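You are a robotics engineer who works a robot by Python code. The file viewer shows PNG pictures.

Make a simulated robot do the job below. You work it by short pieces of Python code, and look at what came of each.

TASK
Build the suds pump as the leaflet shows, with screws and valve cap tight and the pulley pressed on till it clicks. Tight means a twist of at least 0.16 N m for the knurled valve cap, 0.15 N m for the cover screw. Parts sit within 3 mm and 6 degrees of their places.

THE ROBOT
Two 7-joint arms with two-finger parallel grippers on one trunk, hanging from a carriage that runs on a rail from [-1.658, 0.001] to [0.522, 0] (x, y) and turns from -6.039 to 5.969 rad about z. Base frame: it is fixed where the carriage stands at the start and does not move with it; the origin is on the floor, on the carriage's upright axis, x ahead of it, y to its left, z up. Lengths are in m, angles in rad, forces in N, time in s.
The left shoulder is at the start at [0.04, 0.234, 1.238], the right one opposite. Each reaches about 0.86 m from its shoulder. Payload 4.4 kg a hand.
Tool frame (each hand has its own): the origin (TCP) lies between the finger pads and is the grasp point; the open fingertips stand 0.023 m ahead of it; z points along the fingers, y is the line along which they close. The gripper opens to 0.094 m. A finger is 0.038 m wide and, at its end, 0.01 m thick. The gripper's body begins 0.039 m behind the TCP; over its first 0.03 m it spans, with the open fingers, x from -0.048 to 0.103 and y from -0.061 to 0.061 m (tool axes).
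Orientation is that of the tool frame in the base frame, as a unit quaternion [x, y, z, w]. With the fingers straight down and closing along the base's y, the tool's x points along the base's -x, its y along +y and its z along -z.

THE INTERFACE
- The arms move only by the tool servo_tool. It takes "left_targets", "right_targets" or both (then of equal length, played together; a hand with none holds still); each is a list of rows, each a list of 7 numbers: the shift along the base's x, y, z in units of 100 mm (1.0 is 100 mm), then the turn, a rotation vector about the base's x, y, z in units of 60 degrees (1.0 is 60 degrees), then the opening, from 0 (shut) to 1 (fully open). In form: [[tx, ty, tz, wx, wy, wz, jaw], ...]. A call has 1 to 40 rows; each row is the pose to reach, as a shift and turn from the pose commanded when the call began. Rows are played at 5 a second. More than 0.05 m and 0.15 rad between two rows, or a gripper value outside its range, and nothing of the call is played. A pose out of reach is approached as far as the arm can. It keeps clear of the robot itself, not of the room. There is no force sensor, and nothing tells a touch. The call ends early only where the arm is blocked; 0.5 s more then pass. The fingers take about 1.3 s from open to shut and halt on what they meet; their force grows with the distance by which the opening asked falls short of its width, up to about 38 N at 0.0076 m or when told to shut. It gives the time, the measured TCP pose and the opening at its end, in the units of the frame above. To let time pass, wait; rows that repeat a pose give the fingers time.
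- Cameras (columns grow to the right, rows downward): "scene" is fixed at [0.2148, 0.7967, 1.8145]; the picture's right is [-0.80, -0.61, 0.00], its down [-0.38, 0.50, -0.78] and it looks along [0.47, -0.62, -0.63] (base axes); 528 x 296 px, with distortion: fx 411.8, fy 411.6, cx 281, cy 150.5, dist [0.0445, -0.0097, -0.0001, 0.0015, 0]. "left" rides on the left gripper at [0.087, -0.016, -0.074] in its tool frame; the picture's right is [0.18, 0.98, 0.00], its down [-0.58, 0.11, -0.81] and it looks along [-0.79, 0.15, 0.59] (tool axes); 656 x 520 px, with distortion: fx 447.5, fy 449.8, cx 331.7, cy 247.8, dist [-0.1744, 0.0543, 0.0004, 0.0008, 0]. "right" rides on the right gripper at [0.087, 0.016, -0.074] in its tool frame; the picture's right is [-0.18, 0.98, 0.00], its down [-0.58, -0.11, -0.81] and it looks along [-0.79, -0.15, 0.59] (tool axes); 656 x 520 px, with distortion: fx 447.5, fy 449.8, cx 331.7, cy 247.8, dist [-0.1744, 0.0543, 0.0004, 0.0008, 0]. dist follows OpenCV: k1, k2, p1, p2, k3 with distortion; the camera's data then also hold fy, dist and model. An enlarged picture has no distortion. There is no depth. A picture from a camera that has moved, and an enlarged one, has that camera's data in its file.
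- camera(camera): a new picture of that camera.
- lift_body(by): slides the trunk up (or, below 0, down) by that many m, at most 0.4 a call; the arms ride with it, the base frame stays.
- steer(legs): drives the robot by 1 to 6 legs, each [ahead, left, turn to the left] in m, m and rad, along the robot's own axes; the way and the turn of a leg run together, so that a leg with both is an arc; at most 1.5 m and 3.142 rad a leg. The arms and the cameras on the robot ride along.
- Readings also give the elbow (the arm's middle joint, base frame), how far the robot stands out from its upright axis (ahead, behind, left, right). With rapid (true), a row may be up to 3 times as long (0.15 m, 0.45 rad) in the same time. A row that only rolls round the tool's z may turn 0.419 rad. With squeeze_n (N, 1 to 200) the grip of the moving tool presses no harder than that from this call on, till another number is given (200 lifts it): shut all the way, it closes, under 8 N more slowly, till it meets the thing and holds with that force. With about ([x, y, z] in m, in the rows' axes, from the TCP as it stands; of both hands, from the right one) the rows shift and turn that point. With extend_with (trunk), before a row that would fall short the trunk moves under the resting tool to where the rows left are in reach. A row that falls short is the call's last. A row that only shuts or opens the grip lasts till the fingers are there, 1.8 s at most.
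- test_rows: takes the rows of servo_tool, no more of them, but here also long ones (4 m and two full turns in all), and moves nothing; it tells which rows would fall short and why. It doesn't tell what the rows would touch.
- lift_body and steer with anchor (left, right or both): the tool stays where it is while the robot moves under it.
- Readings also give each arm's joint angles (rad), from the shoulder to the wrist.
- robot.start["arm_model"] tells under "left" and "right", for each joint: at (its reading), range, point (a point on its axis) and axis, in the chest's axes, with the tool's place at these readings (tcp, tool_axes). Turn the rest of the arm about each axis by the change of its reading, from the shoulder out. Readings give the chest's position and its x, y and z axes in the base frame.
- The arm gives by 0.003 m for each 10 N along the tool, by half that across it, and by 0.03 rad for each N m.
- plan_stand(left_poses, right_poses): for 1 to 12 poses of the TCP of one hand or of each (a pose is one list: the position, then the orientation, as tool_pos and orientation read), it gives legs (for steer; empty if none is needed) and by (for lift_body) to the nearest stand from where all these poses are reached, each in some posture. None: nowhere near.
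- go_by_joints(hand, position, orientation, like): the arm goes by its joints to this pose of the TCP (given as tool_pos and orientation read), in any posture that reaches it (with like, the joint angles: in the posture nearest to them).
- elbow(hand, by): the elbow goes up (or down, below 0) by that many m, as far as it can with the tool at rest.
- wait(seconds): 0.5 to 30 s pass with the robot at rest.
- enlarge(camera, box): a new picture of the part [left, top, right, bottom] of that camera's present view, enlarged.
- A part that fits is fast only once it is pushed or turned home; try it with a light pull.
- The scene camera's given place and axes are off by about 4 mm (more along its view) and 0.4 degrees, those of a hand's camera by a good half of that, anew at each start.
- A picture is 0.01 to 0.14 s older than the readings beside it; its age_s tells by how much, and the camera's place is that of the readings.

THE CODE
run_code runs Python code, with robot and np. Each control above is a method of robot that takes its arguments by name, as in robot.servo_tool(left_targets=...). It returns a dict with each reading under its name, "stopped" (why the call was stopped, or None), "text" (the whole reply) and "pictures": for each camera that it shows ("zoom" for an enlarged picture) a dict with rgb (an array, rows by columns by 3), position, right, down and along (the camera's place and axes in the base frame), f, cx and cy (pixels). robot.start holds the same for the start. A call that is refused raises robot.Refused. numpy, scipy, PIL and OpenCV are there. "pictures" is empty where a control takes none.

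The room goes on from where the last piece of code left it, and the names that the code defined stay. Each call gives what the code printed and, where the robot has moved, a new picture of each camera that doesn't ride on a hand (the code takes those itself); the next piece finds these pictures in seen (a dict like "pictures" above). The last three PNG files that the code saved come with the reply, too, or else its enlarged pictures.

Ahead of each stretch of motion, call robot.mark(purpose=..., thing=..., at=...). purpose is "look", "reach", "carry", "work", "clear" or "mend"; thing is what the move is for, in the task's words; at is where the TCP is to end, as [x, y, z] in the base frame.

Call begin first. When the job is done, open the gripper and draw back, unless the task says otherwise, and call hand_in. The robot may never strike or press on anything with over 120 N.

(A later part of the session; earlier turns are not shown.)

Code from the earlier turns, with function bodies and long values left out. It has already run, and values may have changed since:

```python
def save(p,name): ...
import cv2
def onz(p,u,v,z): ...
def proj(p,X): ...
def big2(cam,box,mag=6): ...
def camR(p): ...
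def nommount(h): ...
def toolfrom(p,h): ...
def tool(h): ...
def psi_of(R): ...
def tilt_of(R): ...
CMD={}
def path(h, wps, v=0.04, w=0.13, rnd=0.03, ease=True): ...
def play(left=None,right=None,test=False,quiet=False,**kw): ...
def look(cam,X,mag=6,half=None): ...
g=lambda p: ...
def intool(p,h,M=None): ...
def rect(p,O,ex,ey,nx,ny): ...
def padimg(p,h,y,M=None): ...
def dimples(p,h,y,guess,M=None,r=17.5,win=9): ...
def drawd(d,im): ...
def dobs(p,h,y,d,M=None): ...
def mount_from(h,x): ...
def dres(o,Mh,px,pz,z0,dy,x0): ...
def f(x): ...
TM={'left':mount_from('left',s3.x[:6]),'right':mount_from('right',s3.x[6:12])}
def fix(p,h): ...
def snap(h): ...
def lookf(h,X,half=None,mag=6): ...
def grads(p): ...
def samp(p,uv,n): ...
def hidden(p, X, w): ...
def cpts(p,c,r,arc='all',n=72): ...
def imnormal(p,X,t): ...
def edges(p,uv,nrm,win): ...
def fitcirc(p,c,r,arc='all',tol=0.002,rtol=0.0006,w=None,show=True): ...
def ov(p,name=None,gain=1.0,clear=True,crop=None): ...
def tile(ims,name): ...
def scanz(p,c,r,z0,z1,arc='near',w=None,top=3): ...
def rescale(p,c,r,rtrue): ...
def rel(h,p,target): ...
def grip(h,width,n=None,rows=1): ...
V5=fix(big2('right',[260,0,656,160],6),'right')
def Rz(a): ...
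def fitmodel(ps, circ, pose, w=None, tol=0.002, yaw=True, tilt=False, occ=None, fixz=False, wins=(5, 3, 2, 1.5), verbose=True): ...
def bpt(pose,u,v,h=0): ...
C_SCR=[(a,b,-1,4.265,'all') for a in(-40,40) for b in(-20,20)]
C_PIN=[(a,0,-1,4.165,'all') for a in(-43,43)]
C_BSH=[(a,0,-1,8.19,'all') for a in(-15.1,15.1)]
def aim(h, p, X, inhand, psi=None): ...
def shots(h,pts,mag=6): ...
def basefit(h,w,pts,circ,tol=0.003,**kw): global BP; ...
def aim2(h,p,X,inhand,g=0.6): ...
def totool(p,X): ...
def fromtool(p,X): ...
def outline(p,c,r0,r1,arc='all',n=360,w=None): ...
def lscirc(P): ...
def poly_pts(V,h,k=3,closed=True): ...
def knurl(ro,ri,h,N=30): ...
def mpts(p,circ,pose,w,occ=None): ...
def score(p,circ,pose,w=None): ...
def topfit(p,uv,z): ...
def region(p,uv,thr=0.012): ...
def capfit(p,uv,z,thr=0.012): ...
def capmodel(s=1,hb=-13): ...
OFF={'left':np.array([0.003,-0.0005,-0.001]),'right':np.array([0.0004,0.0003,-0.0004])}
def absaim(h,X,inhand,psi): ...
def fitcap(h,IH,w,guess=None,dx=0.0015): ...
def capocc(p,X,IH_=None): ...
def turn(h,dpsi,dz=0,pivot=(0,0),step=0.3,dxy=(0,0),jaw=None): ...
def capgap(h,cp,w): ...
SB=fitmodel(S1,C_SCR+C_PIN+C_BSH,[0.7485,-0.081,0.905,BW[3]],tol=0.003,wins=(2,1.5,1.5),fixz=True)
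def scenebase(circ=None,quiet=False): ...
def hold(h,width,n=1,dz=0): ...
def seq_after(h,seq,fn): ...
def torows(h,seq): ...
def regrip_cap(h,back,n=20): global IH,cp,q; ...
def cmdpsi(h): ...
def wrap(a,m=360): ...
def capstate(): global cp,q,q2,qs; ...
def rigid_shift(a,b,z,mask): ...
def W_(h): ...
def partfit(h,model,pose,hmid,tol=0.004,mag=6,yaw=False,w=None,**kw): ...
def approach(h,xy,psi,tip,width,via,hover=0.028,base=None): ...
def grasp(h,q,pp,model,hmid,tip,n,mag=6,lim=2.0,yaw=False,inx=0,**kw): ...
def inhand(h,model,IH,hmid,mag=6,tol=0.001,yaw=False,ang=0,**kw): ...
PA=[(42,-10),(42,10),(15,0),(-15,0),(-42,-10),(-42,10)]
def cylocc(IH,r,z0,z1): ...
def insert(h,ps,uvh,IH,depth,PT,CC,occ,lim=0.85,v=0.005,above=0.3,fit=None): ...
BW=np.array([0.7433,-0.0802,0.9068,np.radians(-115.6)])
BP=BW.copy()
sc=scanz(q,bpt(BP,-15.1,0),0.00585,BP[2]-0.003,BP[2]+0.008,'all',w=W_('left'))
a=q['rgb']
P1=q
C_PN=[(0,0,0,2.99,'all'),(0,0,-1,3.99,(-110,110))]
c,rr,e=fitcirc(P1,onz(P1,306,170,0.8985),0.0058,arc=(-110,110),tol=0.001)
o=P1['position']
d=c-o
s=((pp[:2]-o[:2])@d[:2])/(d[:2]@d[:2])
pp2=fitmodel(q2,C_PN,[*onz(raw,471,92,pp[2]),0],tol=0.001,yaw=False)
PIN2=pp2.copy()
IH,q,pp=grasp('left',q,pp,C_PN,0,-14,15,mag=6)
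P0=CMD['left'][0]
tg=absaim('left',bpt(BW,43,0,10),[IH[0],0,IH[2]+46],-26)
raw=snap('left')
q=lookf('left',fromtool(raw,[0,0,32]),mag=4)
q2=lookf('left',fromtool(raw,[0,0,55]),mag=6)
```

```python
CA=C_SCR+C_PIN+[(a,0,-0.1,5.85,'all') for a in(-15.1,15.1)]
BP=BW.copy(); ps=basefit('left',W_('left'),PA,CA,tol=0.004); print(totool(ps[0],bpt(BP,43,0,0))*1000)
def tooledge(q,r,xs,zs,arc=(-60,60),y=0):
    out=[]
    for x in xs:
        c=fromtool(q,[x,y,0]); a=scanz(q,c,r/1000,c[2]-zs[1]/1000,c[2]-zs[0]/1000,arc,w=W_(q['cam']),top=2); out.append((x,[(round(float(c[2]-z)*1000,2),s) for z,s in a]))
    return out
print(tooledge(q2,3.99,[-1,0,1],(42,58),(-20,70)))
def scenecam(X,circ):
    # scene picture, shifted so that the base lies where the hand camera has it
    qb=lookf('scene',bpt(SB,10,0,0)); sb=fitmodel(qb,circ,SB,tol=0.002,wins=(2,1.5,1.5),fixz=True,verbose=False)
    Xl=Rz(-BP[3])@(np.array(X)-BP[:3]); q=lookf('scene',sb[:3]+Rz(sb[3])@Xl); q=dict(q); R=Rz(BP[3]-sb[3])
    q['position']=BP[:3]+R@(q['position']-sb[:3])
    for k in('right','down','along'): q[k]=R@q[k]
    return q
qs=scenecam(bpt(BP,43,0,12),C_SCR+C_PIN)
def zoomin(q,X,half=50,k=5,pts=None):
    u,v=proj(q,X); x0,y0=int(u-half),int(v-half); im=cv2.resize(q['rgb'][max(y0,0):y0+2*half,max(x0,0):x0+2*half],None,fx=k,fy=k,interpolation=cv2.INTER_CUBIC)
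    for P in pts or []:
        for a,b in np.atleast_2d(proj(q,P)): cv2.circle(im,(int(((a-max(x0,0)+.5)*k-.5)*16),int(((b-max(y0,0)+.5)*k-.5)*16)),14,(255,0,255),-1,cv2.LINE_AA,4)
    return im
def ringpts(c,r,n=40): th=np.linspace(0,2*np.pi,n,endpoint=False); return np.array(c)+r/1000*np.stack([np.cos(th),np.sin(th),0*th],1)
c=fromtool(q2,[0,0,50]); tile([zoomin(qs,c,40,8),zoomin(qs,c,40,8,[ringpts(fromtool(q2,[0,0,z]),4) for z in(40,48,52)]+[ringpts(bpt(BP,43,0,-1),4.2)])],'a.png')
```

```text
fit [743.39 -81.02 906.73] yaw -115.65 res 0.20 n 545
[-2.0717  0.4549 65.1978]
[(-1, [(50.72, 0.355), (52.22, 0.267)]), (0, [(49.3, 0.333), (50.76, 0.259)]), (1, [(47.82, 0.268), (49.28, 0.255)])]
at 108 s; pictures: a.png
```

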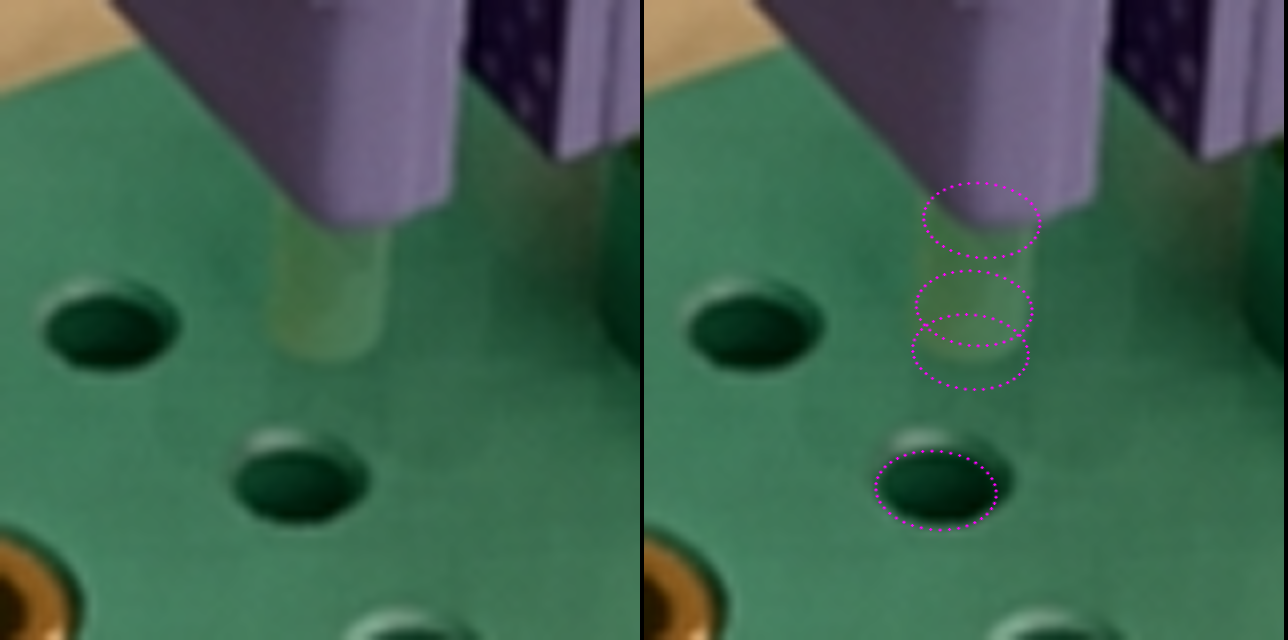

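```python
def y0(h,IH):
    c=TM[h][1]*1000; return c+(np.array(IH)-c)*c[1]/(c[1]-IH[1])
IHb=np.array([-0.8,0,51.4]); occ=cylocc(IHb,4,0,42)
ps,e=insert('left',ps,(43,0,0),IHb,15,PA,CA,occ,lim=0.7)
IH2,q,pp=inhand('left',C_PN,[-0.8,0,9.4],0); print(y0('left',IH2))
q2=lookf('left',bpt(BP,43,0,3)); tile([ov(q),q2['rgb']],'a.png')
```

```text
fit [743.65 -80.2  905.93] yaw -115.71 res 0.19 n 404
  at mouth, error [ 0.12 -1.17 -0.63]
fit [742.72 -81.25 906.92] yaw -115.47 res 0.19 n 449
  at mouth, error [-0.    0.39  0.97]
left t 111.1 at [ 0.7244 -0.1186  0.9422] err mm [ 1.12  0.34 -1.89] psi -25.94 tilt [-0.01 -0.12] w 0.0069 q [0.583, 0.014, -1.613, 1.712, 0.585, -1.651, 1.225]
fit [743.52 -80.   906.  ] yaw -115.62 res 0.18 n 393
  inserted, error [  0.29   0.15 -15.17] wanted -15
fit [ 724.65 -118.87  933.4 ] yaw -0.00 res 0.16 n 30
  in tool [-0.33 -0.11  8.83] score 0.50
[-0.9149  0.      9.4018]
at 111 s; pictures: scene, a.png
```

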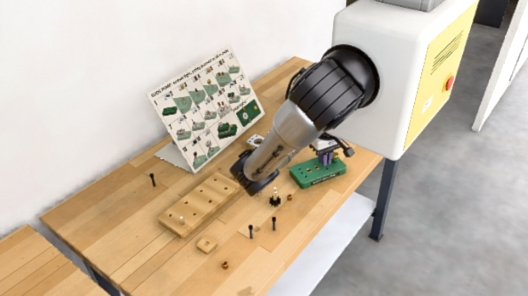

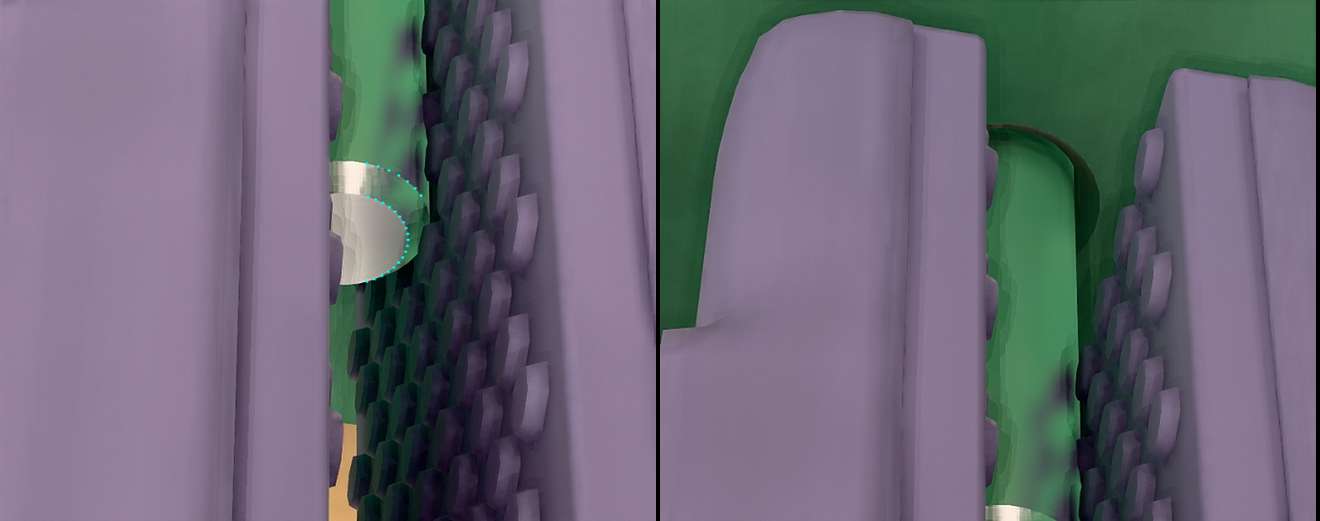

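```python
robot.mark(purpose='clear',thing='dowel pin',at=[0.725,-0.119,0.98])
r=grip('left',0.017)
ps=basefit('left',W_('left'),PA,CA)
q=lookf('left',bpt(BP,43,0,20),mag=5); sc=scanz(q,bpt(BP,43,0),0.00299,BP[2]+0.012,BP[2]+0.03,'all',w=W_('left')); print([(round((z-BP[2])*1000,2),s) for z,s in sc])
pp=fitmodel(q,C_PN,[*bpt(BP,43,0,(sc[0][0]-BP[2])*1000),0],w=W_('left'),tol=0.0007,yaw=False); print(Rz(-BP[3])@(pp[:3]-BP[:3])*1000); ov(q,'a.png')
```

```text
left t 111.6 at [ 0.7256 -0.1207  0.9435] err mm [ 2.27 -1.73 -0.65] psi -25.94 tilt [-0.05 -0.1 ] w 0.0169 q [0.583, 0.012, -1.611, 1.709, 0.585, -1.651, 1.223]
fit [744.04 -81.02 907.39] yaw -115.62 res 0.22 n 502
[(np.float64(25.88), 0.396), (np.float64(23.8), 0.172), (np.float64(26.58), 0.154)]
fit [ 725.36 -119.92  933.32] yaw 0.00 res 0.09 n 81
[43.1515 -0.0193 25.9289]
at 112 s; pictures: scene, a.png
```

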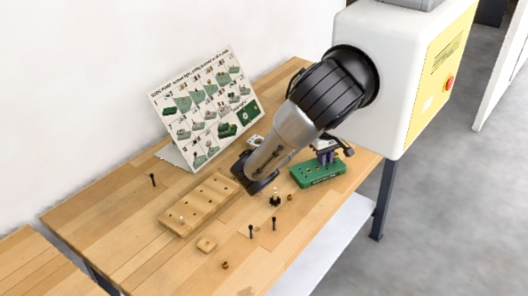

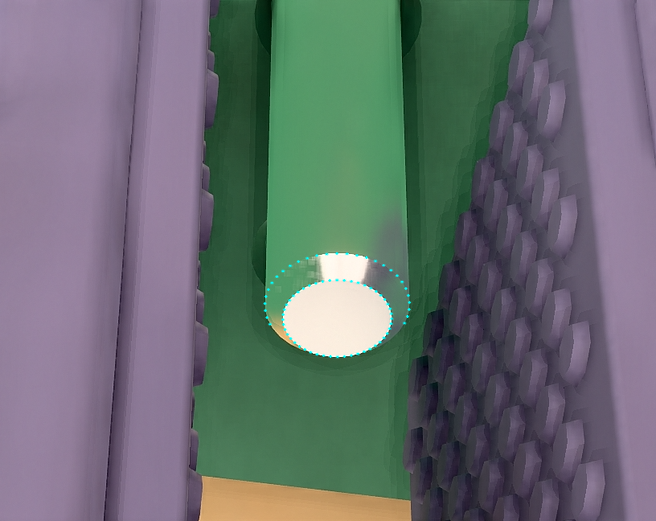

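```python
OFF['left']=np.array([0.0014,-0.0006,-0.0007])
robot.mark(purpose='reach',thing='dowel pin',at=[0.916,0.334,0.938])
P0=CMD['left'][0]
r=approach('left',PIN2[:2],-26,37,0.022,[(P0+[0.001,0.001,0.05],None,None),((0.79,0.0,1.025),None,0.022),((0.89,0.27,1.02),None,None)],hover=0.025)
q,pp=partfit('left',C_PN,[*PIN2[:2],0.929,0],0,tol=0.004)
assert score(q,C_PN,pp,W_('left'))>0.35
IH,q,pp=grasp('left',q,pp,C_PN,0,-14,15,mag=6); print(y0('left',IH))
```

```text
left t 115.3 at [0.9164 0.3366 0.9633] err mm [ 1.48  1.71 -0.92] psi -25.86 tilt [-0.05 -0.38] w 0.0219 q [0.714, 1.011, -1.304, 1.78, 1.031, -1.21, 0.356]
fit [916.92 335.8  930.55] yaw -0.00 res 0.10 n 81
  in tool [-0.76 -0.26 32.73] score 0.40
left t 116.3 at [0.9168 0.335  0.9396] err mm [ 1.38  0.88 -0.88] psi -25.93 tilt [-0.07 -0.26] w 0.0219 q [0.689, 0.977, -1.311, 1.723, 1.011, -1.173, 0.342]
fit [916.32 334.51 929.36] yaw 0.00 res 0.14 n 81
  in tool [ 0.24 -0.64 10.24] score 0.48
left t 117.6 at [0.917  0.3346 0.9395] err mm [ 1.58  0.47 -0.98] psi -25.95 tilt [-0.07 -0.24] w 0.0071 q [0.689, 0.977, -1.312, 1.723, 1.009, -1.173, 0.344]
fit [913.77 337.06 932.54] yaw 0.00 res 0.21 n 28
  in tool [4.   0.79 6.95] score 0.30
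[7.7167 0.     3.2211]
at 118 s; pictures: scene, a.png
```

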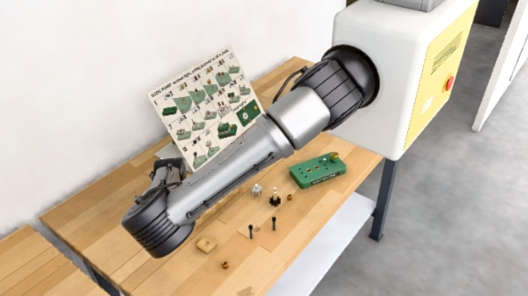

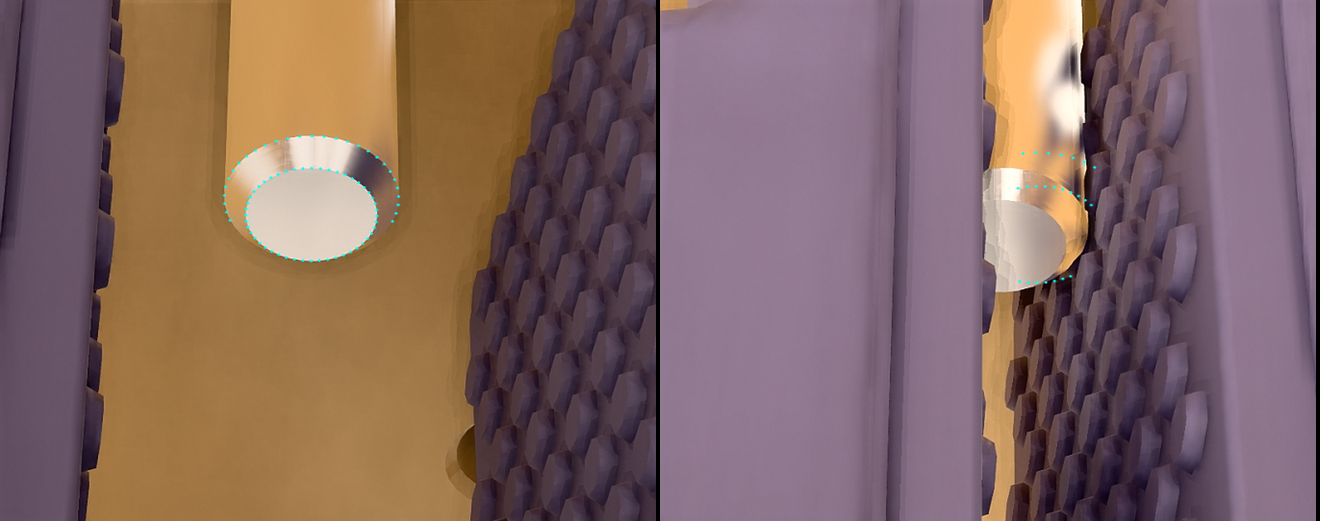

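```python
def inhand0(h,model,IH,hmid,mag=6,rx=2.0,rz=1.5,ang=0,q=None,zprior=None):
    raw=snap(h); q=q or lookf(h,fromtool(raw,[IH[0],0,IH[2]-hmid]),mag=mag); w=W_(h)
    pose=np.array([*fromtool(q,[IH[0],0,IH[2]]),ang]); X,T,_=mpts(q,model,pose,w); R=Rz(ang); X=pose[:3]+X@R.T; _,n=imnormal(q,X,T@R.T)
    def sc(G): 
        Y=X[None]+(G/1000@q['toolR'].T)[:,None]; return np.sqrt(samp(q,proj(q,Y.reshape(-1,3)).reshape(len(G),-1,2),n[None])).mean(1)
    G=np.array([[a,0,b] for a in np.arange(-rx,rx+.01,0.05) for b in np.arange(-rz,rz+.01,0.05)]); s=sc(G); g=G[s.argmax()]
    G=g+np.array([[a,0,b] for a in np.arange(-.2,.21,0.01) for b in np.arange(-.2,.21,0.01)]); s=sc(G); g=G[s.argmax()]
    q['_ov']=[proj(q,X+q['toolR']@g/1000)]; out=np.array([IH[0],0,IH[2]])+g; print('  in hand',np.round(out,2),'score %.2f'%s.max()); return out,q
IH,q=inhand0('left',C_PN,[-0.3,0,10],0); a=ov(q)
robot.mark(purpose='carry',thing='dowel pin',at=[0.762,-0.041,0.943])
assert abs(IH[0])<2
P0=CMD['left'][0]; tg=absaim('left',bpt(BW,-43,0,4),[IH[0],0,IH[2]+42],-26)
sq=path('left',[(P0+[0,0,0.03],None,None)],v=0.014,ease=False)
r=play(left=seq_after('left',sq,lambda:path('left',[(P0+[0,0,0.075],None,None),((0.87,0.2,1.03),None,None),((0.795,0.03,1.025),None,None),(tg+[0.005,0.01,0.025],None,None),(tg,None,None)])[1:]))
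IH,q=inhand0('left',C_PN,IH,0)
CA=C_SCR+[C_PIN[0]]+[(a_,0,-0.1,5.85,'all') for a_ in(-15.1,15.1)]
BP=BW.copy(); ps=basefit('left',W_('left'),PA,CA,tol=0.004,occ=cylocc(IH+[0,0,42],4,0,42)); print(totool(ps[0],bpt(BP,-43,0,0))*1000)
q2=lookf('left',fromtool(ps[0],[0,0,52]),mag=6); print(tooledge(q2,3.99,[IH[0]-.5,IH[0],IH[0]+.5],(46,56),(-20,70)),IH[2]+41)
tile([a,ov(q),q2['rgb']],'a.png')
```

```text
in hand [-0.11  0.   10.04] score 0.43
left t 121.4 at [ 0.7628 -0.0407  0.9633] err mm [ 2.4   0.12 -0.23] psi -26.01 tilt [-0.01 -0.31] w 0.0071 q [0.632, 0.227, -1.543, 1.901, 0.642, -1.665, 1.159]
  in hand [-0.11  0.   10.05] score 0.61
fit [743.7  -80.86 907.61] yaw -115.63 res 0.21 n 310
[-0.0696 -1.2205 55.7117]
[(np.float64(-0.6099999999999959), [(51.88, 0.676), (52.6, 0.185)]), (np.float64(-0.10999999999999593), [(51.16, 0.541), (51.86, 0.234)]), (np.float64(0.39000000000000407), [(50.46, 0.436), (50.34, 0.421)])] 51.050000000000004
at 121 s; pictures: scene, a.png
```

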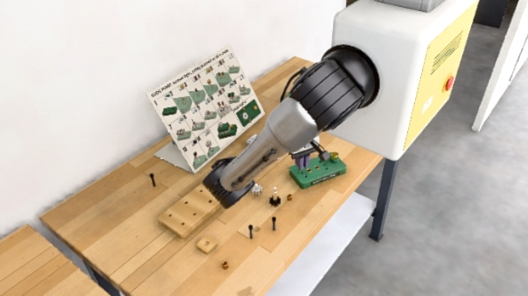

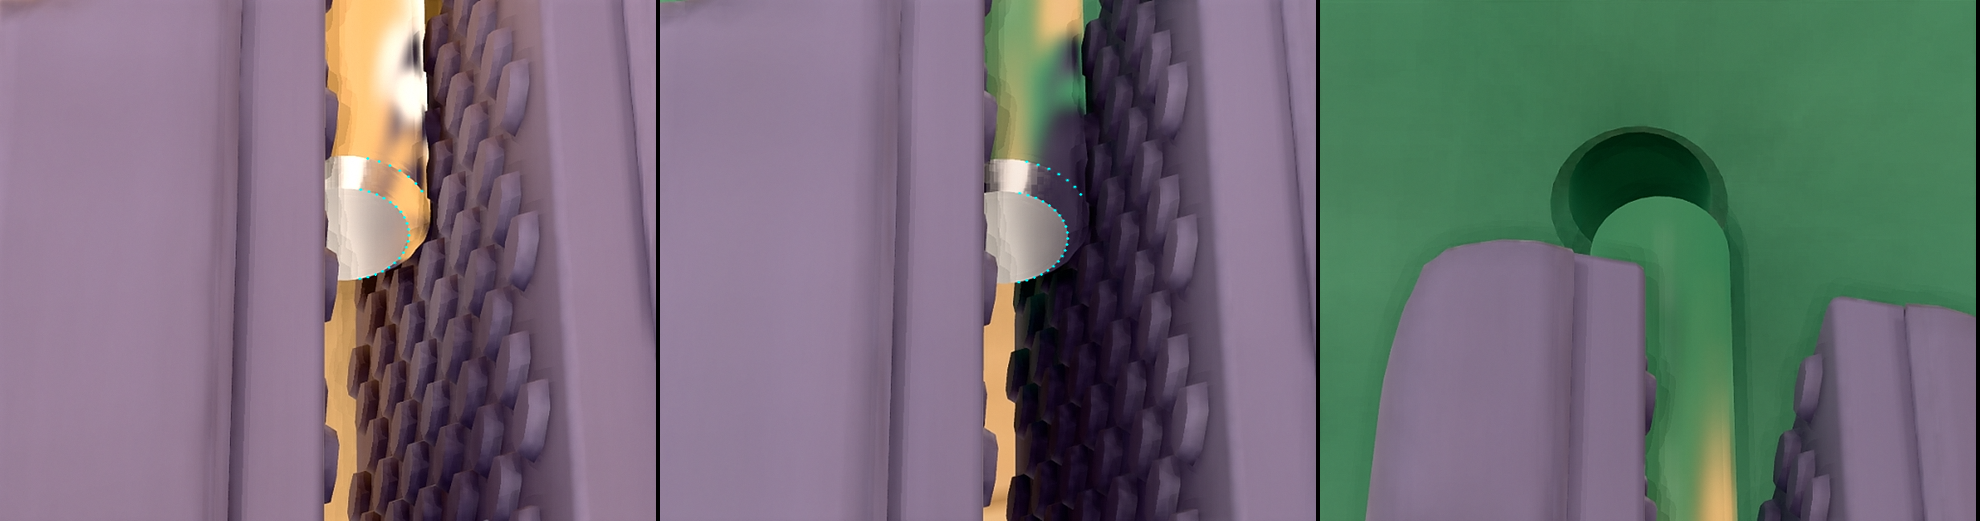

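```python
IHb=np.array([-0.05,0,52.1]); occ=cylocc(IHb,4,0,42)
ps,e=insert('left',ps,(-43,0,0),IHb,15,PA,CA,occ,lim=0.75)
assert e[2]<-13.5
robot.mark(purpose='clear',thing='dowel pin',at=[0.762,-0.041,0.98])
r=grip('left',0.02)
ps=basefit('left',W_('left'),PA,CA)
q=lookf('left',bpt(BP,-43,0,20),mag=5); sc=scanz(q,bpt(BP,-43,0),0.00299,BP[2]+0.012,BP[2]+0.03,'all',w=W_('left')); print([(round((z-BP[2])*1000,2),s) for z,s in sc]); a=q['rgb']
assert abs(sc[0][0]-BP[2]-0.026)<0.0007
robot.mark(purpose='reach',thing='pump ring',at=[0.95,-0.10,0.905])
P0=CMD['left'][0]
r=approach('left',(0.949,-0.100),1.4,3,0.078,[(P0+[0.003,0,0.04],None,None),((0.88,-0.08,0.985),-10,0.06)],hover=0.04)
RG=fix(big2('left',[200,20,460,290],4),'left'); save(RG,'b.png'); tile([a,snap('left')['rgb']],'a.png')
```

```text
fit [742.1  -80.65 905.94] yaw -115.63 res 0.19 n 294
  at mouth, error [-0.26  0.32  0.85]
left t 123.7 at [ 0.7607 -0.0418  0.9441] err mm [ 0.57 -0.11 -0.31] psi -25.95 tilt [-0.08 -0.24] w 0.0071 q [0.613, 0.222, -1.557, 1.848, 0.618, -1.62, 1.141]
fit [742.48 -80.52 907.33] yaw -115.59 res 0.26 n 273
  inserted, error [ -0.22   0.35 -15.36] wanted -15
left t 124.2 at [ 0.7606 -0.0418  0.944 ] err mm [ 0.46 -0.12 -0.41] psi -25.96 tilt [-0.09 -0.24] w 0.02 q [0.613, 0.222, -1.557, 1.848, 0.618, -1.62, 1.141]
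fit [742.49 -80.51 907.65] yaw -115.59 res 0.24 n 372
[(np.float64(25.98), 0.333), (np.float64(23.86), 0.175), (np.float64(27.42), 0.116)]
left t 126.4 at [ 0.9487 -0.0982  0.9452] err mm [1.11 1.23 0.01] psi 1.42 tilt [-0.12 -0.02] w 0.0784 q [0.757, -0.04, -1.3, 1.196, 0.719, -1.501, 1.178]
at 126 s; pictures: scene, b.png, a.png
```

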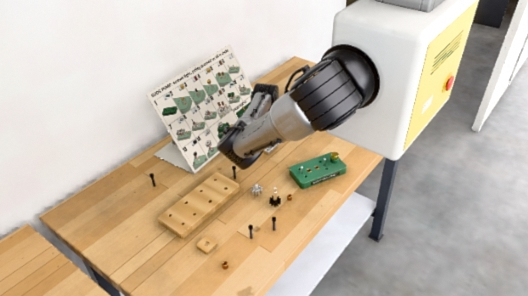

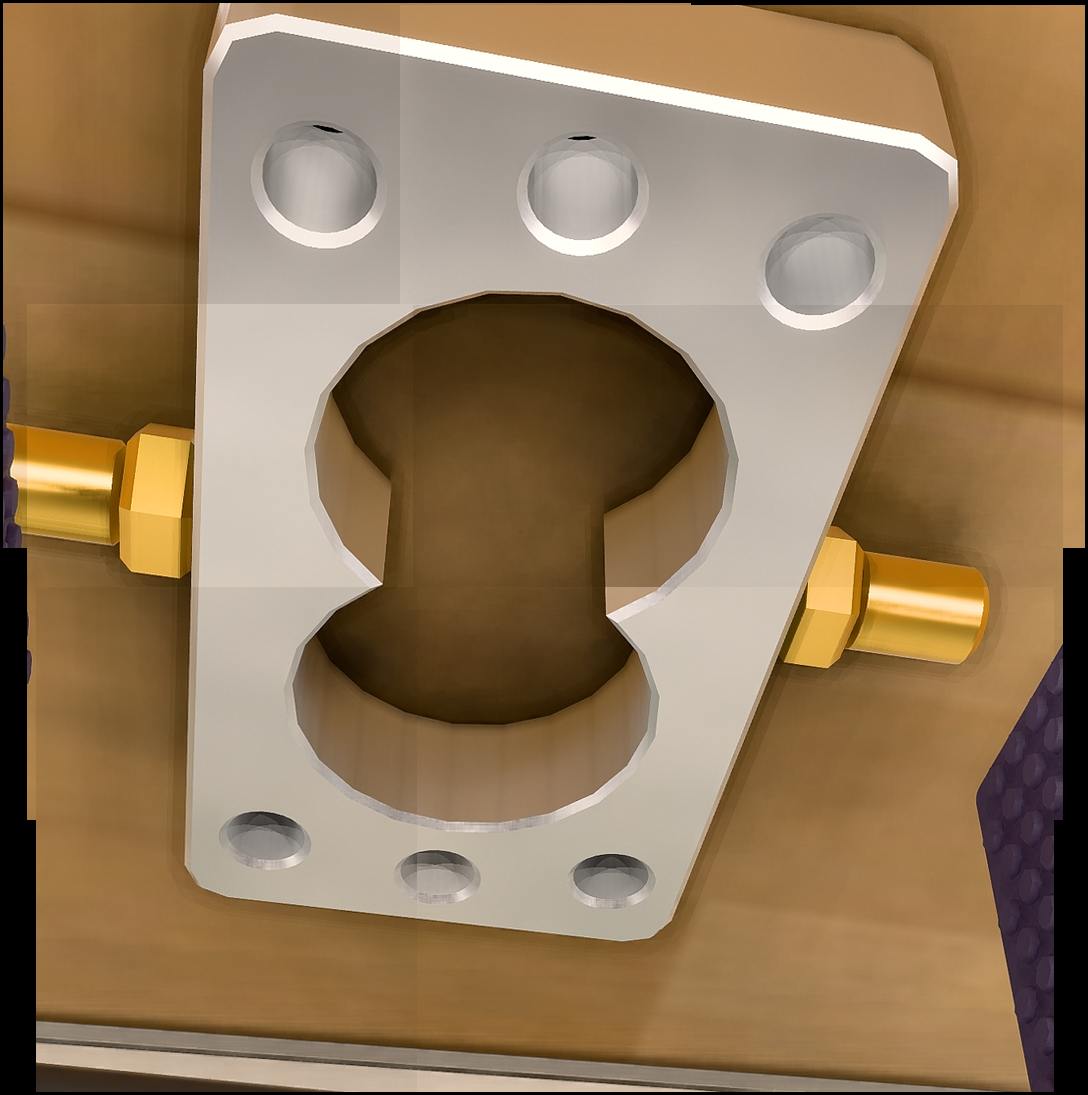

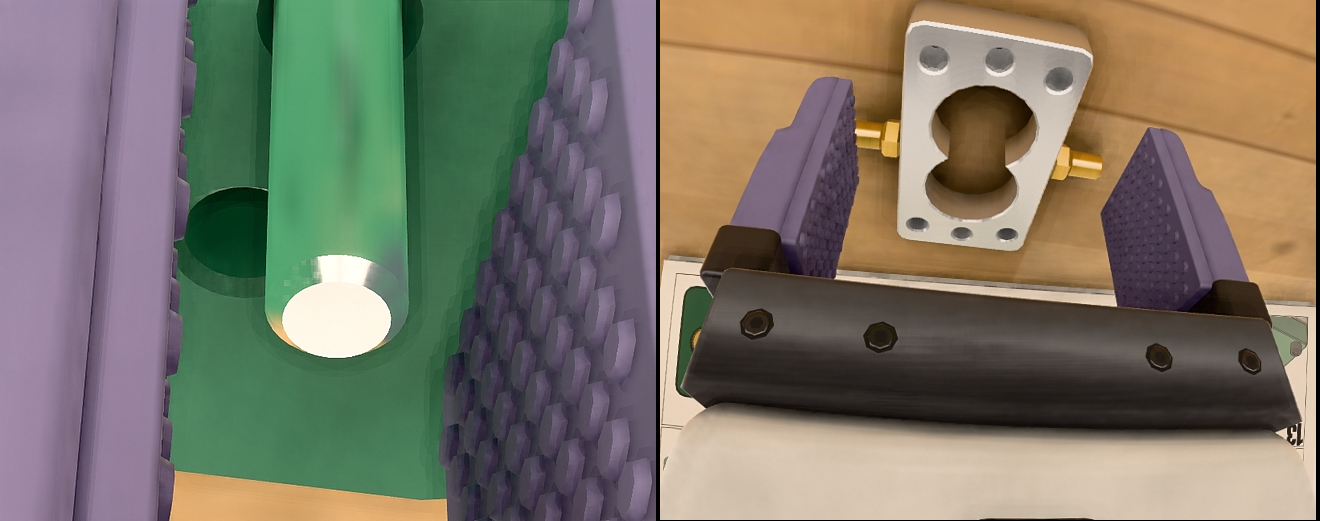

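```python
zr=0.8952; cs={}
for k,uv in {'a':(318,184),'b':(582,193),'c':(821,271),'d':(265,841),'e':(437,877),'f':(611,881)}.items():
    c,rr,e=fitcirc(RG,onz(RG,*uv,zr),0.0051,tol=0.0004,rtol=0.00025); cs[k]=c; print(k,c,round(rr*1000,3),e)
print(np.linalg.norm(cs['a']-cs['d']),np.linalg.norm(cs['c']-cs['f']),np.linalg.norm(cs['a']-cs['c']),np.linalg.norm(cs['d']-cs['f']),np.linalg.norm(cs['b']-cs['e']))
RG['_ov']=[]
C_RG=[(a,b,0,5.18,'all') for a in(-40,40) for b in(-20,20)]+[(a,0,0,5.08,'all') for a in(-43,43)]
O=np.mean(list(cs.values()),0); d=cs['e']-cs['b']
RP=fitmodel(RG,C_RG,[*O,np.arctan2(d[1],d[0])],tol=0,tilt=True)
def local(P,pose): return (np.array(P)-pose[:3])@Rz(pose[3])*1000
def hit(p,uv,pose,h): return local(onz(p,*uv,pose[2]+h/1000),pose)
for nm,uv,h in(('near edge top',(600,92),0),('near edge low',(600,75),-1),('left',(208,400),0),('right',(846,470),0),('far',(430,921),0),('waist1',(382,585),0),('waist2',(607,616),0),('cav near',(530,292),0),('cav left',(305,450),0),('cav right',(738,458),0),('cav far',(480,831),0),('hex near',(165,424),-8),('hex far',(160,575),-2),('port end',(988,610),-8)):
    print(nm,hit(RG,uv,RP,h))
print([(round((z-RP[2])*1000,2),s) for z,s in scanz(RG,bpt(RP,15.1,0),0.0186,RP[2]-0.02,RP[2]-0.012,(150,210))])
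print(totool(RG,RP)*1000,wrap(np.degrees(RP[3])-psi_of(RG['toolR'])))
ov(RG,'a.png')
```

```text
a [ 0.9384 -0.1196  0.8952] 5.083 0.276119390210686
b [ 0.9349 -0.0995  0.8952] 4.976 0.3439133764403282
c [ 0.9373 -0.0793  0.8952] 5.231 0.17238722384785723
d [ 1.0189 -0.1176  0.8952] 5.218 0.157675217064682
e [ 1.0215 -0.0974  0.8952] 5.114 0.14524574446257119
f [ 1.018  -0.0772  0.8952] 5.208 0.11557913406441958
0.0805645600337113 0.08079583715071335 0.04036017623767819 0.04039891432400978 0.08662592097398791
fit [977.06 -98.61 896.33] yaw 1.40 res 0.15 n 292 tilt [-0.04 -0.09]
near edge top [-51.1179  -0.3189   0.    ]
near edge low [-51.8446  -0.4549  -1.    ]
left [-18.798 -27.81    0.   ]
right [-21.7377  28.195    0.    ]
far [51.5666  0.3165  0.    ]
waist1 [ -0.6516 -10.9723   0.    ]
waist2 [-0.695  10.9371  0.    ]
cav near [-34.0504  -2.5163   0.    ]
cav left [-15.0777 -19.2854   0.    ]
cav right [-21.2394  18.3974   0.    ]
cav far [33.7817  3.6939  0.    ]
hex near [ -9.2687 -32.4364  -8.    ]
hex far [  3.8317 -32.0419  -2.    ]
port end [-1.4171 51.0457 -8.    ]
[(np.float64(-15.94), 0.71), (np.float64(-16.54), 0.26), (np.float64(-18.26), 0.199)]
[-28.4335  -1.1231  48.8216] -0.02291392708349349
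at 126 s; pictures: a.png
```

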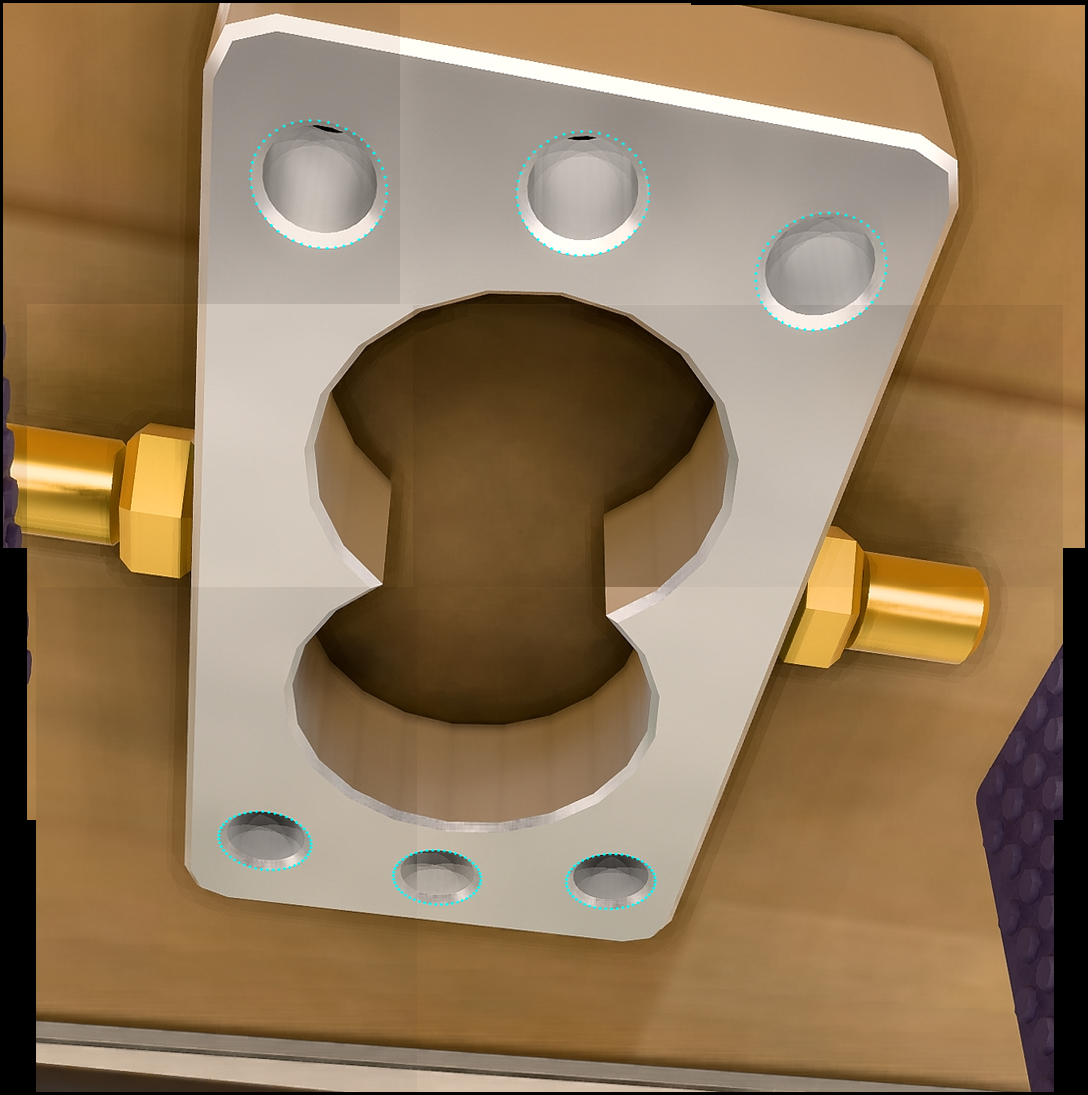

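```python
def line(a,b,h,step=2.0):
    a,b=np.array(a,float),np.array(b,float); n=int(np.linalg.norm(b-a)/step); s=np.linspace(0,1,n)[:,None]
    return (np.c_[a+(b-a)*s,np.full(n,h)]/1000,np.tile([*((b-a)/np.linalg.norm(b-a)),0],(n,1)),'all')
C_RG=[(a,b,0,5.18,'all') for a in(-40,40) for b in(-20,20)]+[(a,0,0,5.07,'all') for a in(-43,43)]
def ringfit(h,pose,tol=0.003,tilt=True):
    ps=shots(h,[bpt(pose,-41,-11),bpt(pose,-41,11),bpt(pose,41,0)],mag=4); pose=fitmodel(ps,C_RG,pose,w=W_(h),tol=tol,tilt=tilt)
    print('  ring in tool',np.round(totool(ps[0],pose)*1000,2),'yaw %.2f'%wrap(np.degrees(pose[3])-psi_of(ps[0]['toolR']))); return ps,pose
tg=aim('left',RG,RP[:3],[-29.5,0,9]); P0=CMD['left'][0]
r=play(left=path('left',[((tg[0],tg[1],(tg[2]+P0[2])/2),None,None),(tg,None,0.074)],v=0.016))
ps,RP=ringfit('left',RP); e=totool(ps[0],RP)*1000
assert abs(e[0]+29.5)<1.3 and abs(e[1])<2
r=grip('left',0,38)
ps,RP=ringfit('left',RP); RIH=totool(ps[0],RP)*1000
tile([ov(ps[0]),ov(ps[1]),snap('left')['rgb']],'a.png')
```

```text
left t 127.6 at [ 0.9466 -0.1014  0.9042] err mm [ 0.09 -0.79 -1.16] psi 1.37 tilt [-0.24 -0.03] w 0.0744 q [0.724, -0.082, -1.314, 1.059, 0.691, -1.403, 1.129]
fit [975.87 -99.91 895.21] yaw 1.39 res 0.14 n 196 tilt [-0.17 -0.04]
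  ring in tool [-29.36   0.75   8.89] yaw 0.02
left t 128.9 at [ 0.9461 -0.1017  0.9041] err mm [-0.39 -1.13 -1.29] psi 1.42 tilt [-0.21  0.04] w 0.0575 q [0.723, -0.082, -1.316, 1.059, 0.689, -1.403, 1.131]
fit [ 975.96 -100.83  895.22] yaw 1.65 res 0.16 n 196 tilt [-0.14 -0.05]
  ring in tool [-29.91   0.12   8.76] yaw 0.23
at 129 s; pictures: scene, a.png
```

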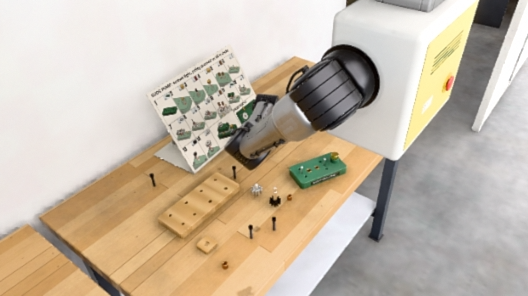

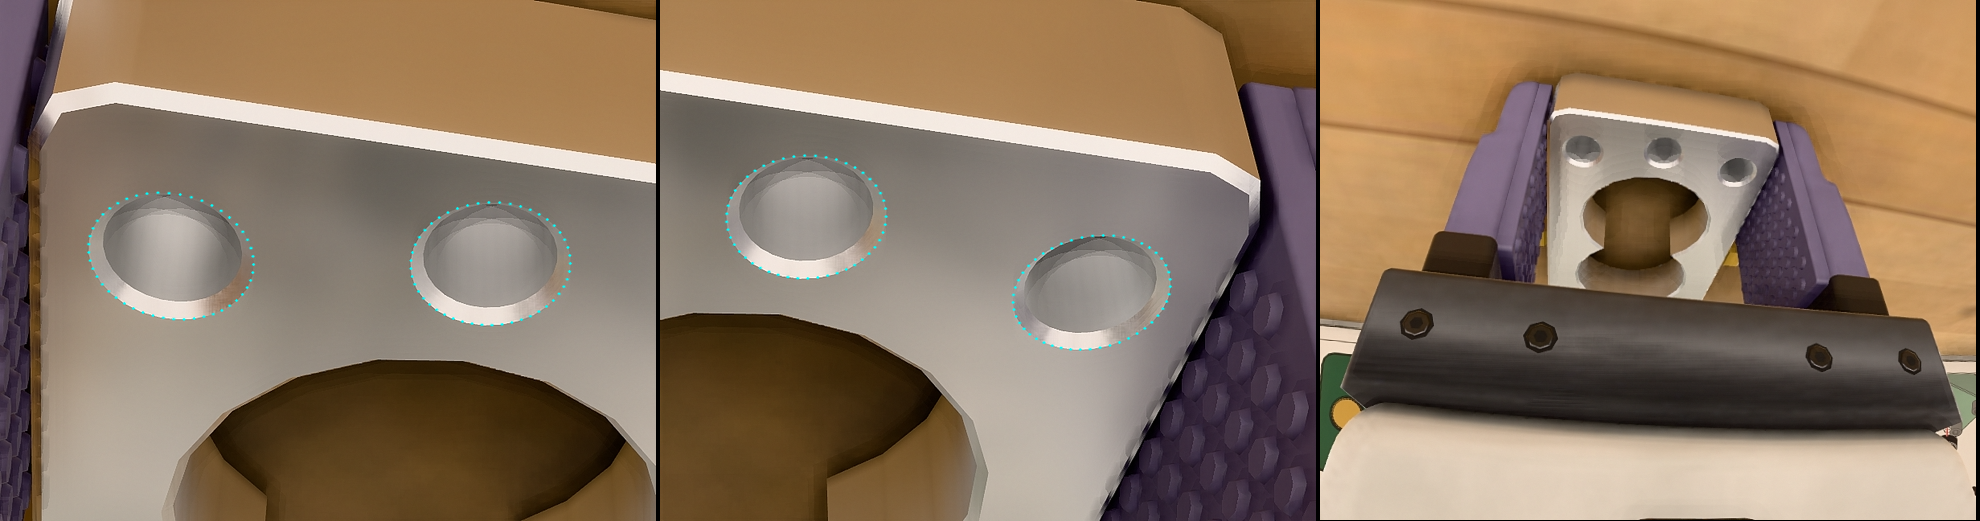

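```python
robot.mark(purpose='carry',thing='pump ring',at=[0.756,-0.053,0.932])
PSI=np.degrees(BW[3])-0.2
P0=CMD['left'][0]; tg=absaim('left',bpt(BW,0,0,26+8+16.5),RIH,PSI)
sq=path('left',[(P0+[0,0,0.045],None,None),(P0+[-0.03,0.005,0.085],-15,None),(tg+[0.01,0,0.025],PSI+8,None),(tg,PSI,None)])
play(left=sq,test=True); r=play(left=sq)
raw=snap('left'); RP=np.array([*fromtool(raw,RIH),np.radians(psi_of(raw['toolR'])+0.2)]); ps,RP=ringfit('left',RP)
BV=fix(big2('left',[150,0,520,300],3),'left'); save(BV,'a.png'); save(raw,'b.png')
```

```text
every row is in reach
left t 133.2 at [ 0.7546 -0.0533  0.9663] err mm [-0.26 -0.69 -0.42] psi -115.89 tilt [-0.21  0.03] w 0.0575 q [0.916, 0.152, -1.847, 1.888, 0.84, -1.47, -0.15]
fit [741.55 -80.24 956.96] yaw -115.68 res 0.22 n 196 tilt [-0.01 -0.68]
  ring in tool [-29.9    0.1    9.41] yaw 0.21
at 133 s; pictures: scene, a.png, b.png
```

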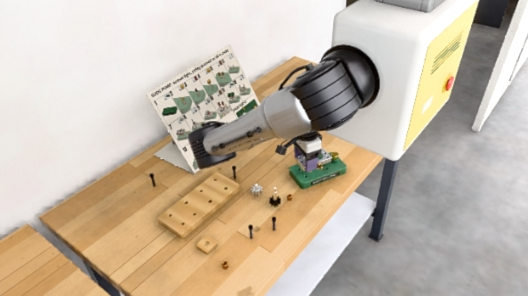

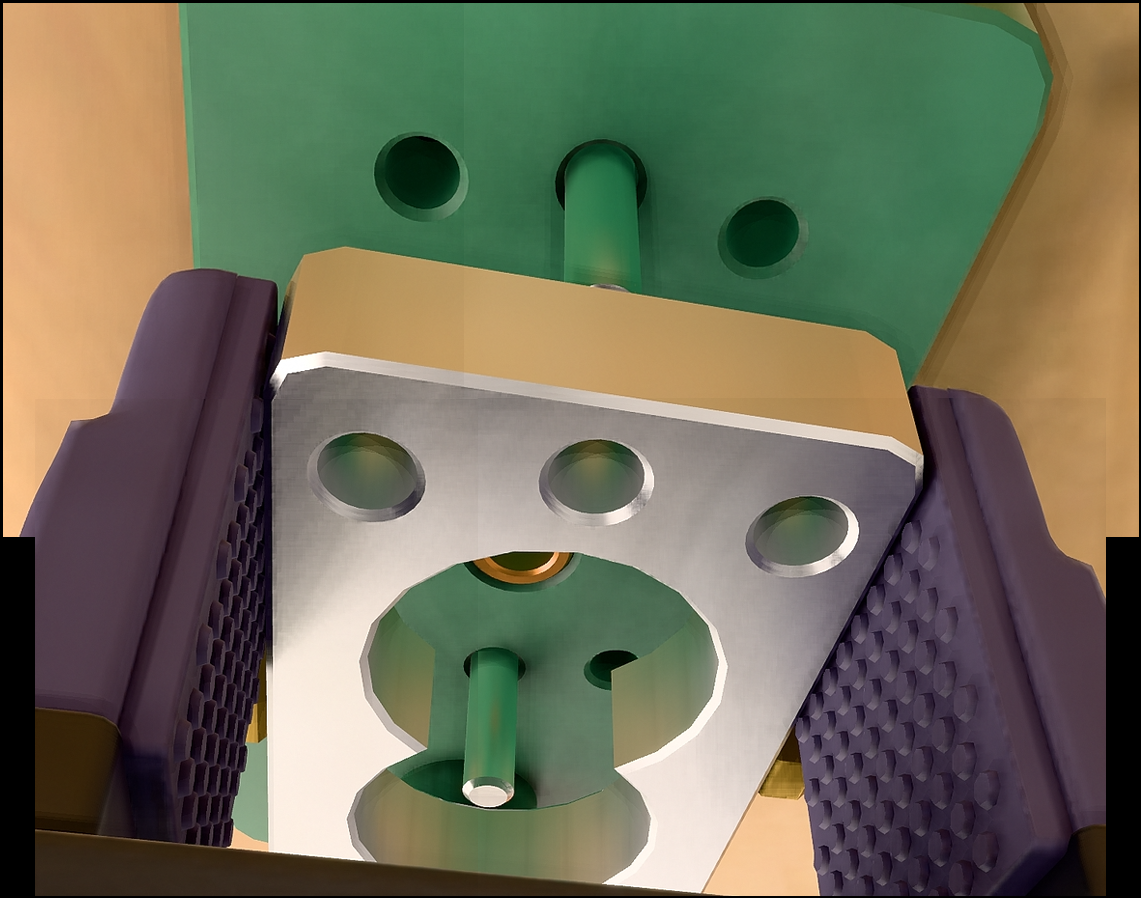

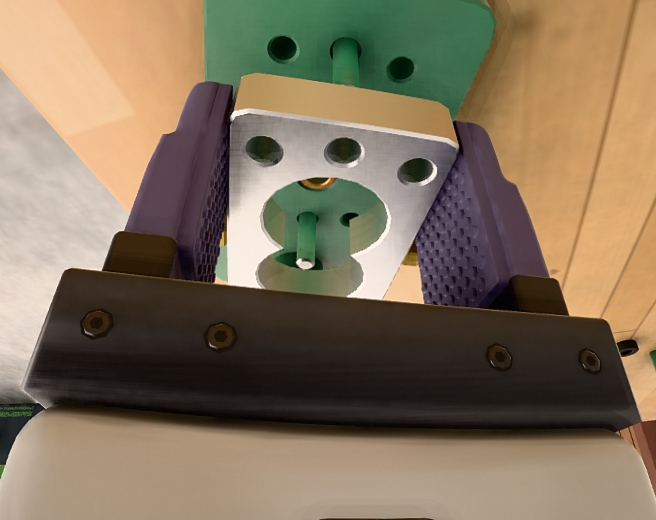

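```python
def boxocc(pose,hx,hy,h0,h1,cav=False):
    def f(p,X):
        c=local(p['position'],pose); Y=local(X,pose); hid=np.zeros(len(X),bool)
        for z in np.linspace(h0,h1,18):
            s=(z-c[2])/(Y[:,2]-c[2]); Z=c+(Y-c)*s[:,None]; ins=(np.abs(Z[:,0])<hx+.4)&(np.abs(Z[:,1])<hy+.4)
            if cav: ins&=np.hypot(np.abs(Z[:,0])-15.1,Z[:,1])>18
            hid|=ins&(s<0.999)&(s>0)
        return hid
    return f
CR=C_SCR+[(-43,0,0,5.16,(-90,90)),(43,0,0,5.16,(-90,90)),(43,0,26,2.99,'all')]
BP=BW.copy(); PR=[(-41,-20),(-41,20),(-43,0),(43,0,20)]
ps=basefit('left',W_('left'),PR,CR,occ=boxocc(RP,52,29,-16.5,0,True),tol=0.003)
print('ring in base',local(RP[:3],BP),np.degrees(RP[3]-BP[3]))
for nm,uv,h in(('side1 low',(186,150),-1),('side1 top',(194,150),0),('side2',(993,230),0),('end',(960,3),0),('corner',(1049,80),0)): print(nm,hit(BV,uv,BP,h))
# outline from the earlier right-hand pictures
BP5=fitmodel(V5,C_SCR+C_PIN+C_BSH,[0.74242,-0.07911,0.90679,BW[3]],w=0.0108,tol=0); V5['_ov']=[]
for nm,uv,h in(('far side',(1100,985),0),('far side',(1200+600,897),0),('boss end',(70,620),0),('boss end low',(60,620),-1)): print(nm,hit(V5,uv,BP5,h))
tile([ov(p) for p in ps[:1]+ps[2:]],'a.png')
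```

```text
fit [742.37 -81.18 906.79] yaw -115.89 res 0.20 n 268
ring in base [-0.4935 -1.1446 50.1675] 0.20735854060411887
side1 low [-37.8036 -46.0501  -1.    ]
side1 top [-38.5468 -44.971    0.    ]
side2 [-46.0091  45.9248   0.    ]
end [-68.2744  31.4707   0.    ]
corner [-62.9452  43.9466   0.    ]
fit [742.41 -79.11 906.8 ] yaw -115.63 res 0.19 n 303
far side [38.8066 44.7911  0.    ]
far side [-12.5887  45.9884   0.    ]
boss end [107.9146  -1.4258   0.    ]
boss end low [108.8654  -0.9353  -1.    ]
at 133 s; pictures: a.png
```

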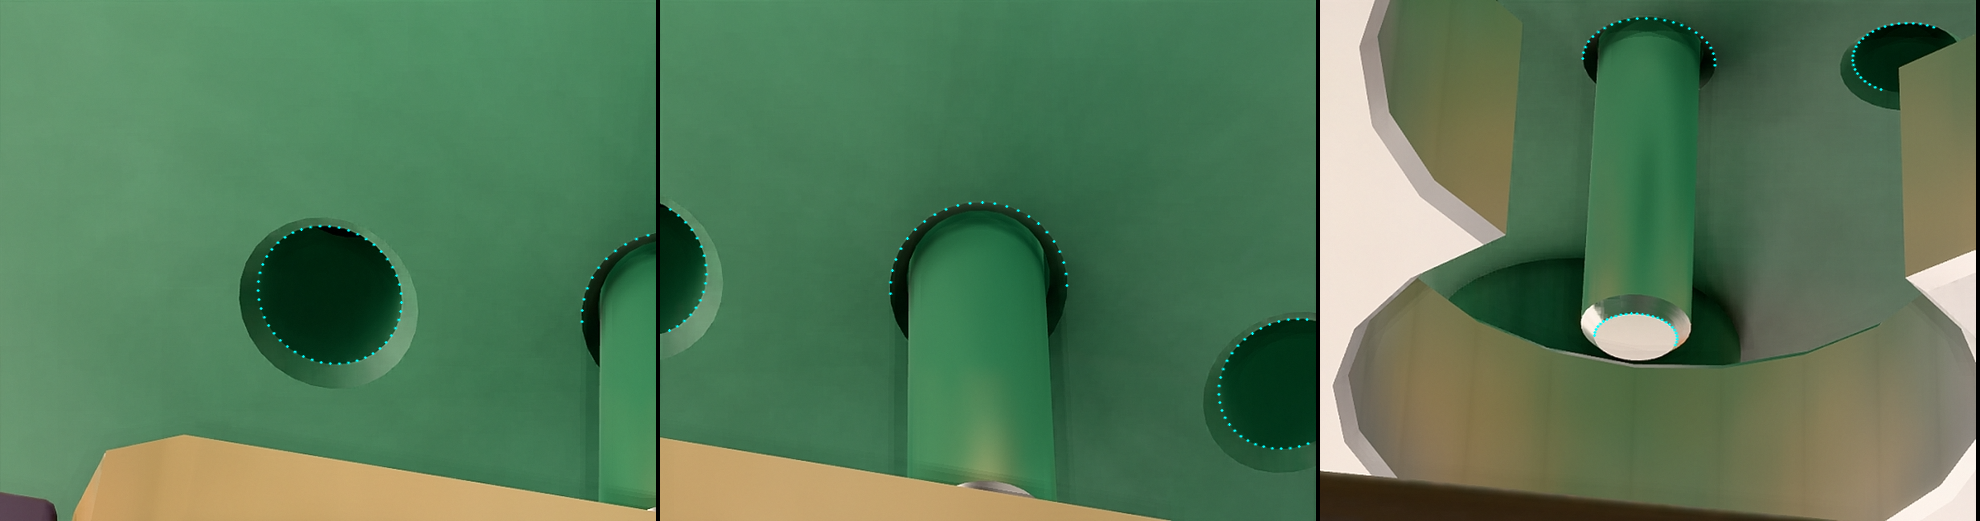

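```python
def ringstep(htop,g,v=0.004,first=True):
    global RP,ps,prs
    e=local(RP[:3],BP); d=Rz(BP[3])@np.array([-e[0]*g,-e[1]*g,htop-e[2]])/1000; P0=CMD['left'][0]; rih=totool(ps[0],RP)*1000
    play(left=path('left',([(P0+d*[1,1,0.4],None,None)] if first else [])+[(P0+d,None,None)],v=v))
    raw=snap('left'); prs,RP=ringfit('left',np.array([*fromtool(raw,rih),np.radians(psi_of(raw['toolR'])+0.2)]),tol=0.0015)
def ringbase():
    global ps
    ps=basefit('left',W_('left'),PR,CR,occ=boxocc(RP,52,29,-16.5,0,True),tol=0.003); e=local(RP[:3],BP); print('ring in base',e,np.degrees(RP[3]-BP[3])); return e
ringstep(26+1+16.5,0.85); e=ringbase()
tile([ov(ps[0]),ov(ps[2]),snap('left')['rgb']],'a.png')
```

```text
left t 134.2 at [ 0.7563 -0.0541  0.9581] err mm [ 0.78 -0.68 -2.03] psi -115.72 tilt [-0.23  0.09] w 0.0575 q [0.908, 0.148, -1.852, 1.864, 0.833, -1.454, -0.161]
fit [743.37 -81.09 948.65] yaw -115.50 res 0.20 n 196 tilt [-0.  -0.7]
  ring in tool [-29.93   0.12   9.41] yaw 0.22
fit [742.41 -80.89 906.39] yaw -115.60 res 0.21 n 203
ring in base [-0.2254  0.9497 42.2639] 0.09926370253611416
at 134 s; pictures: scene, a.png
```

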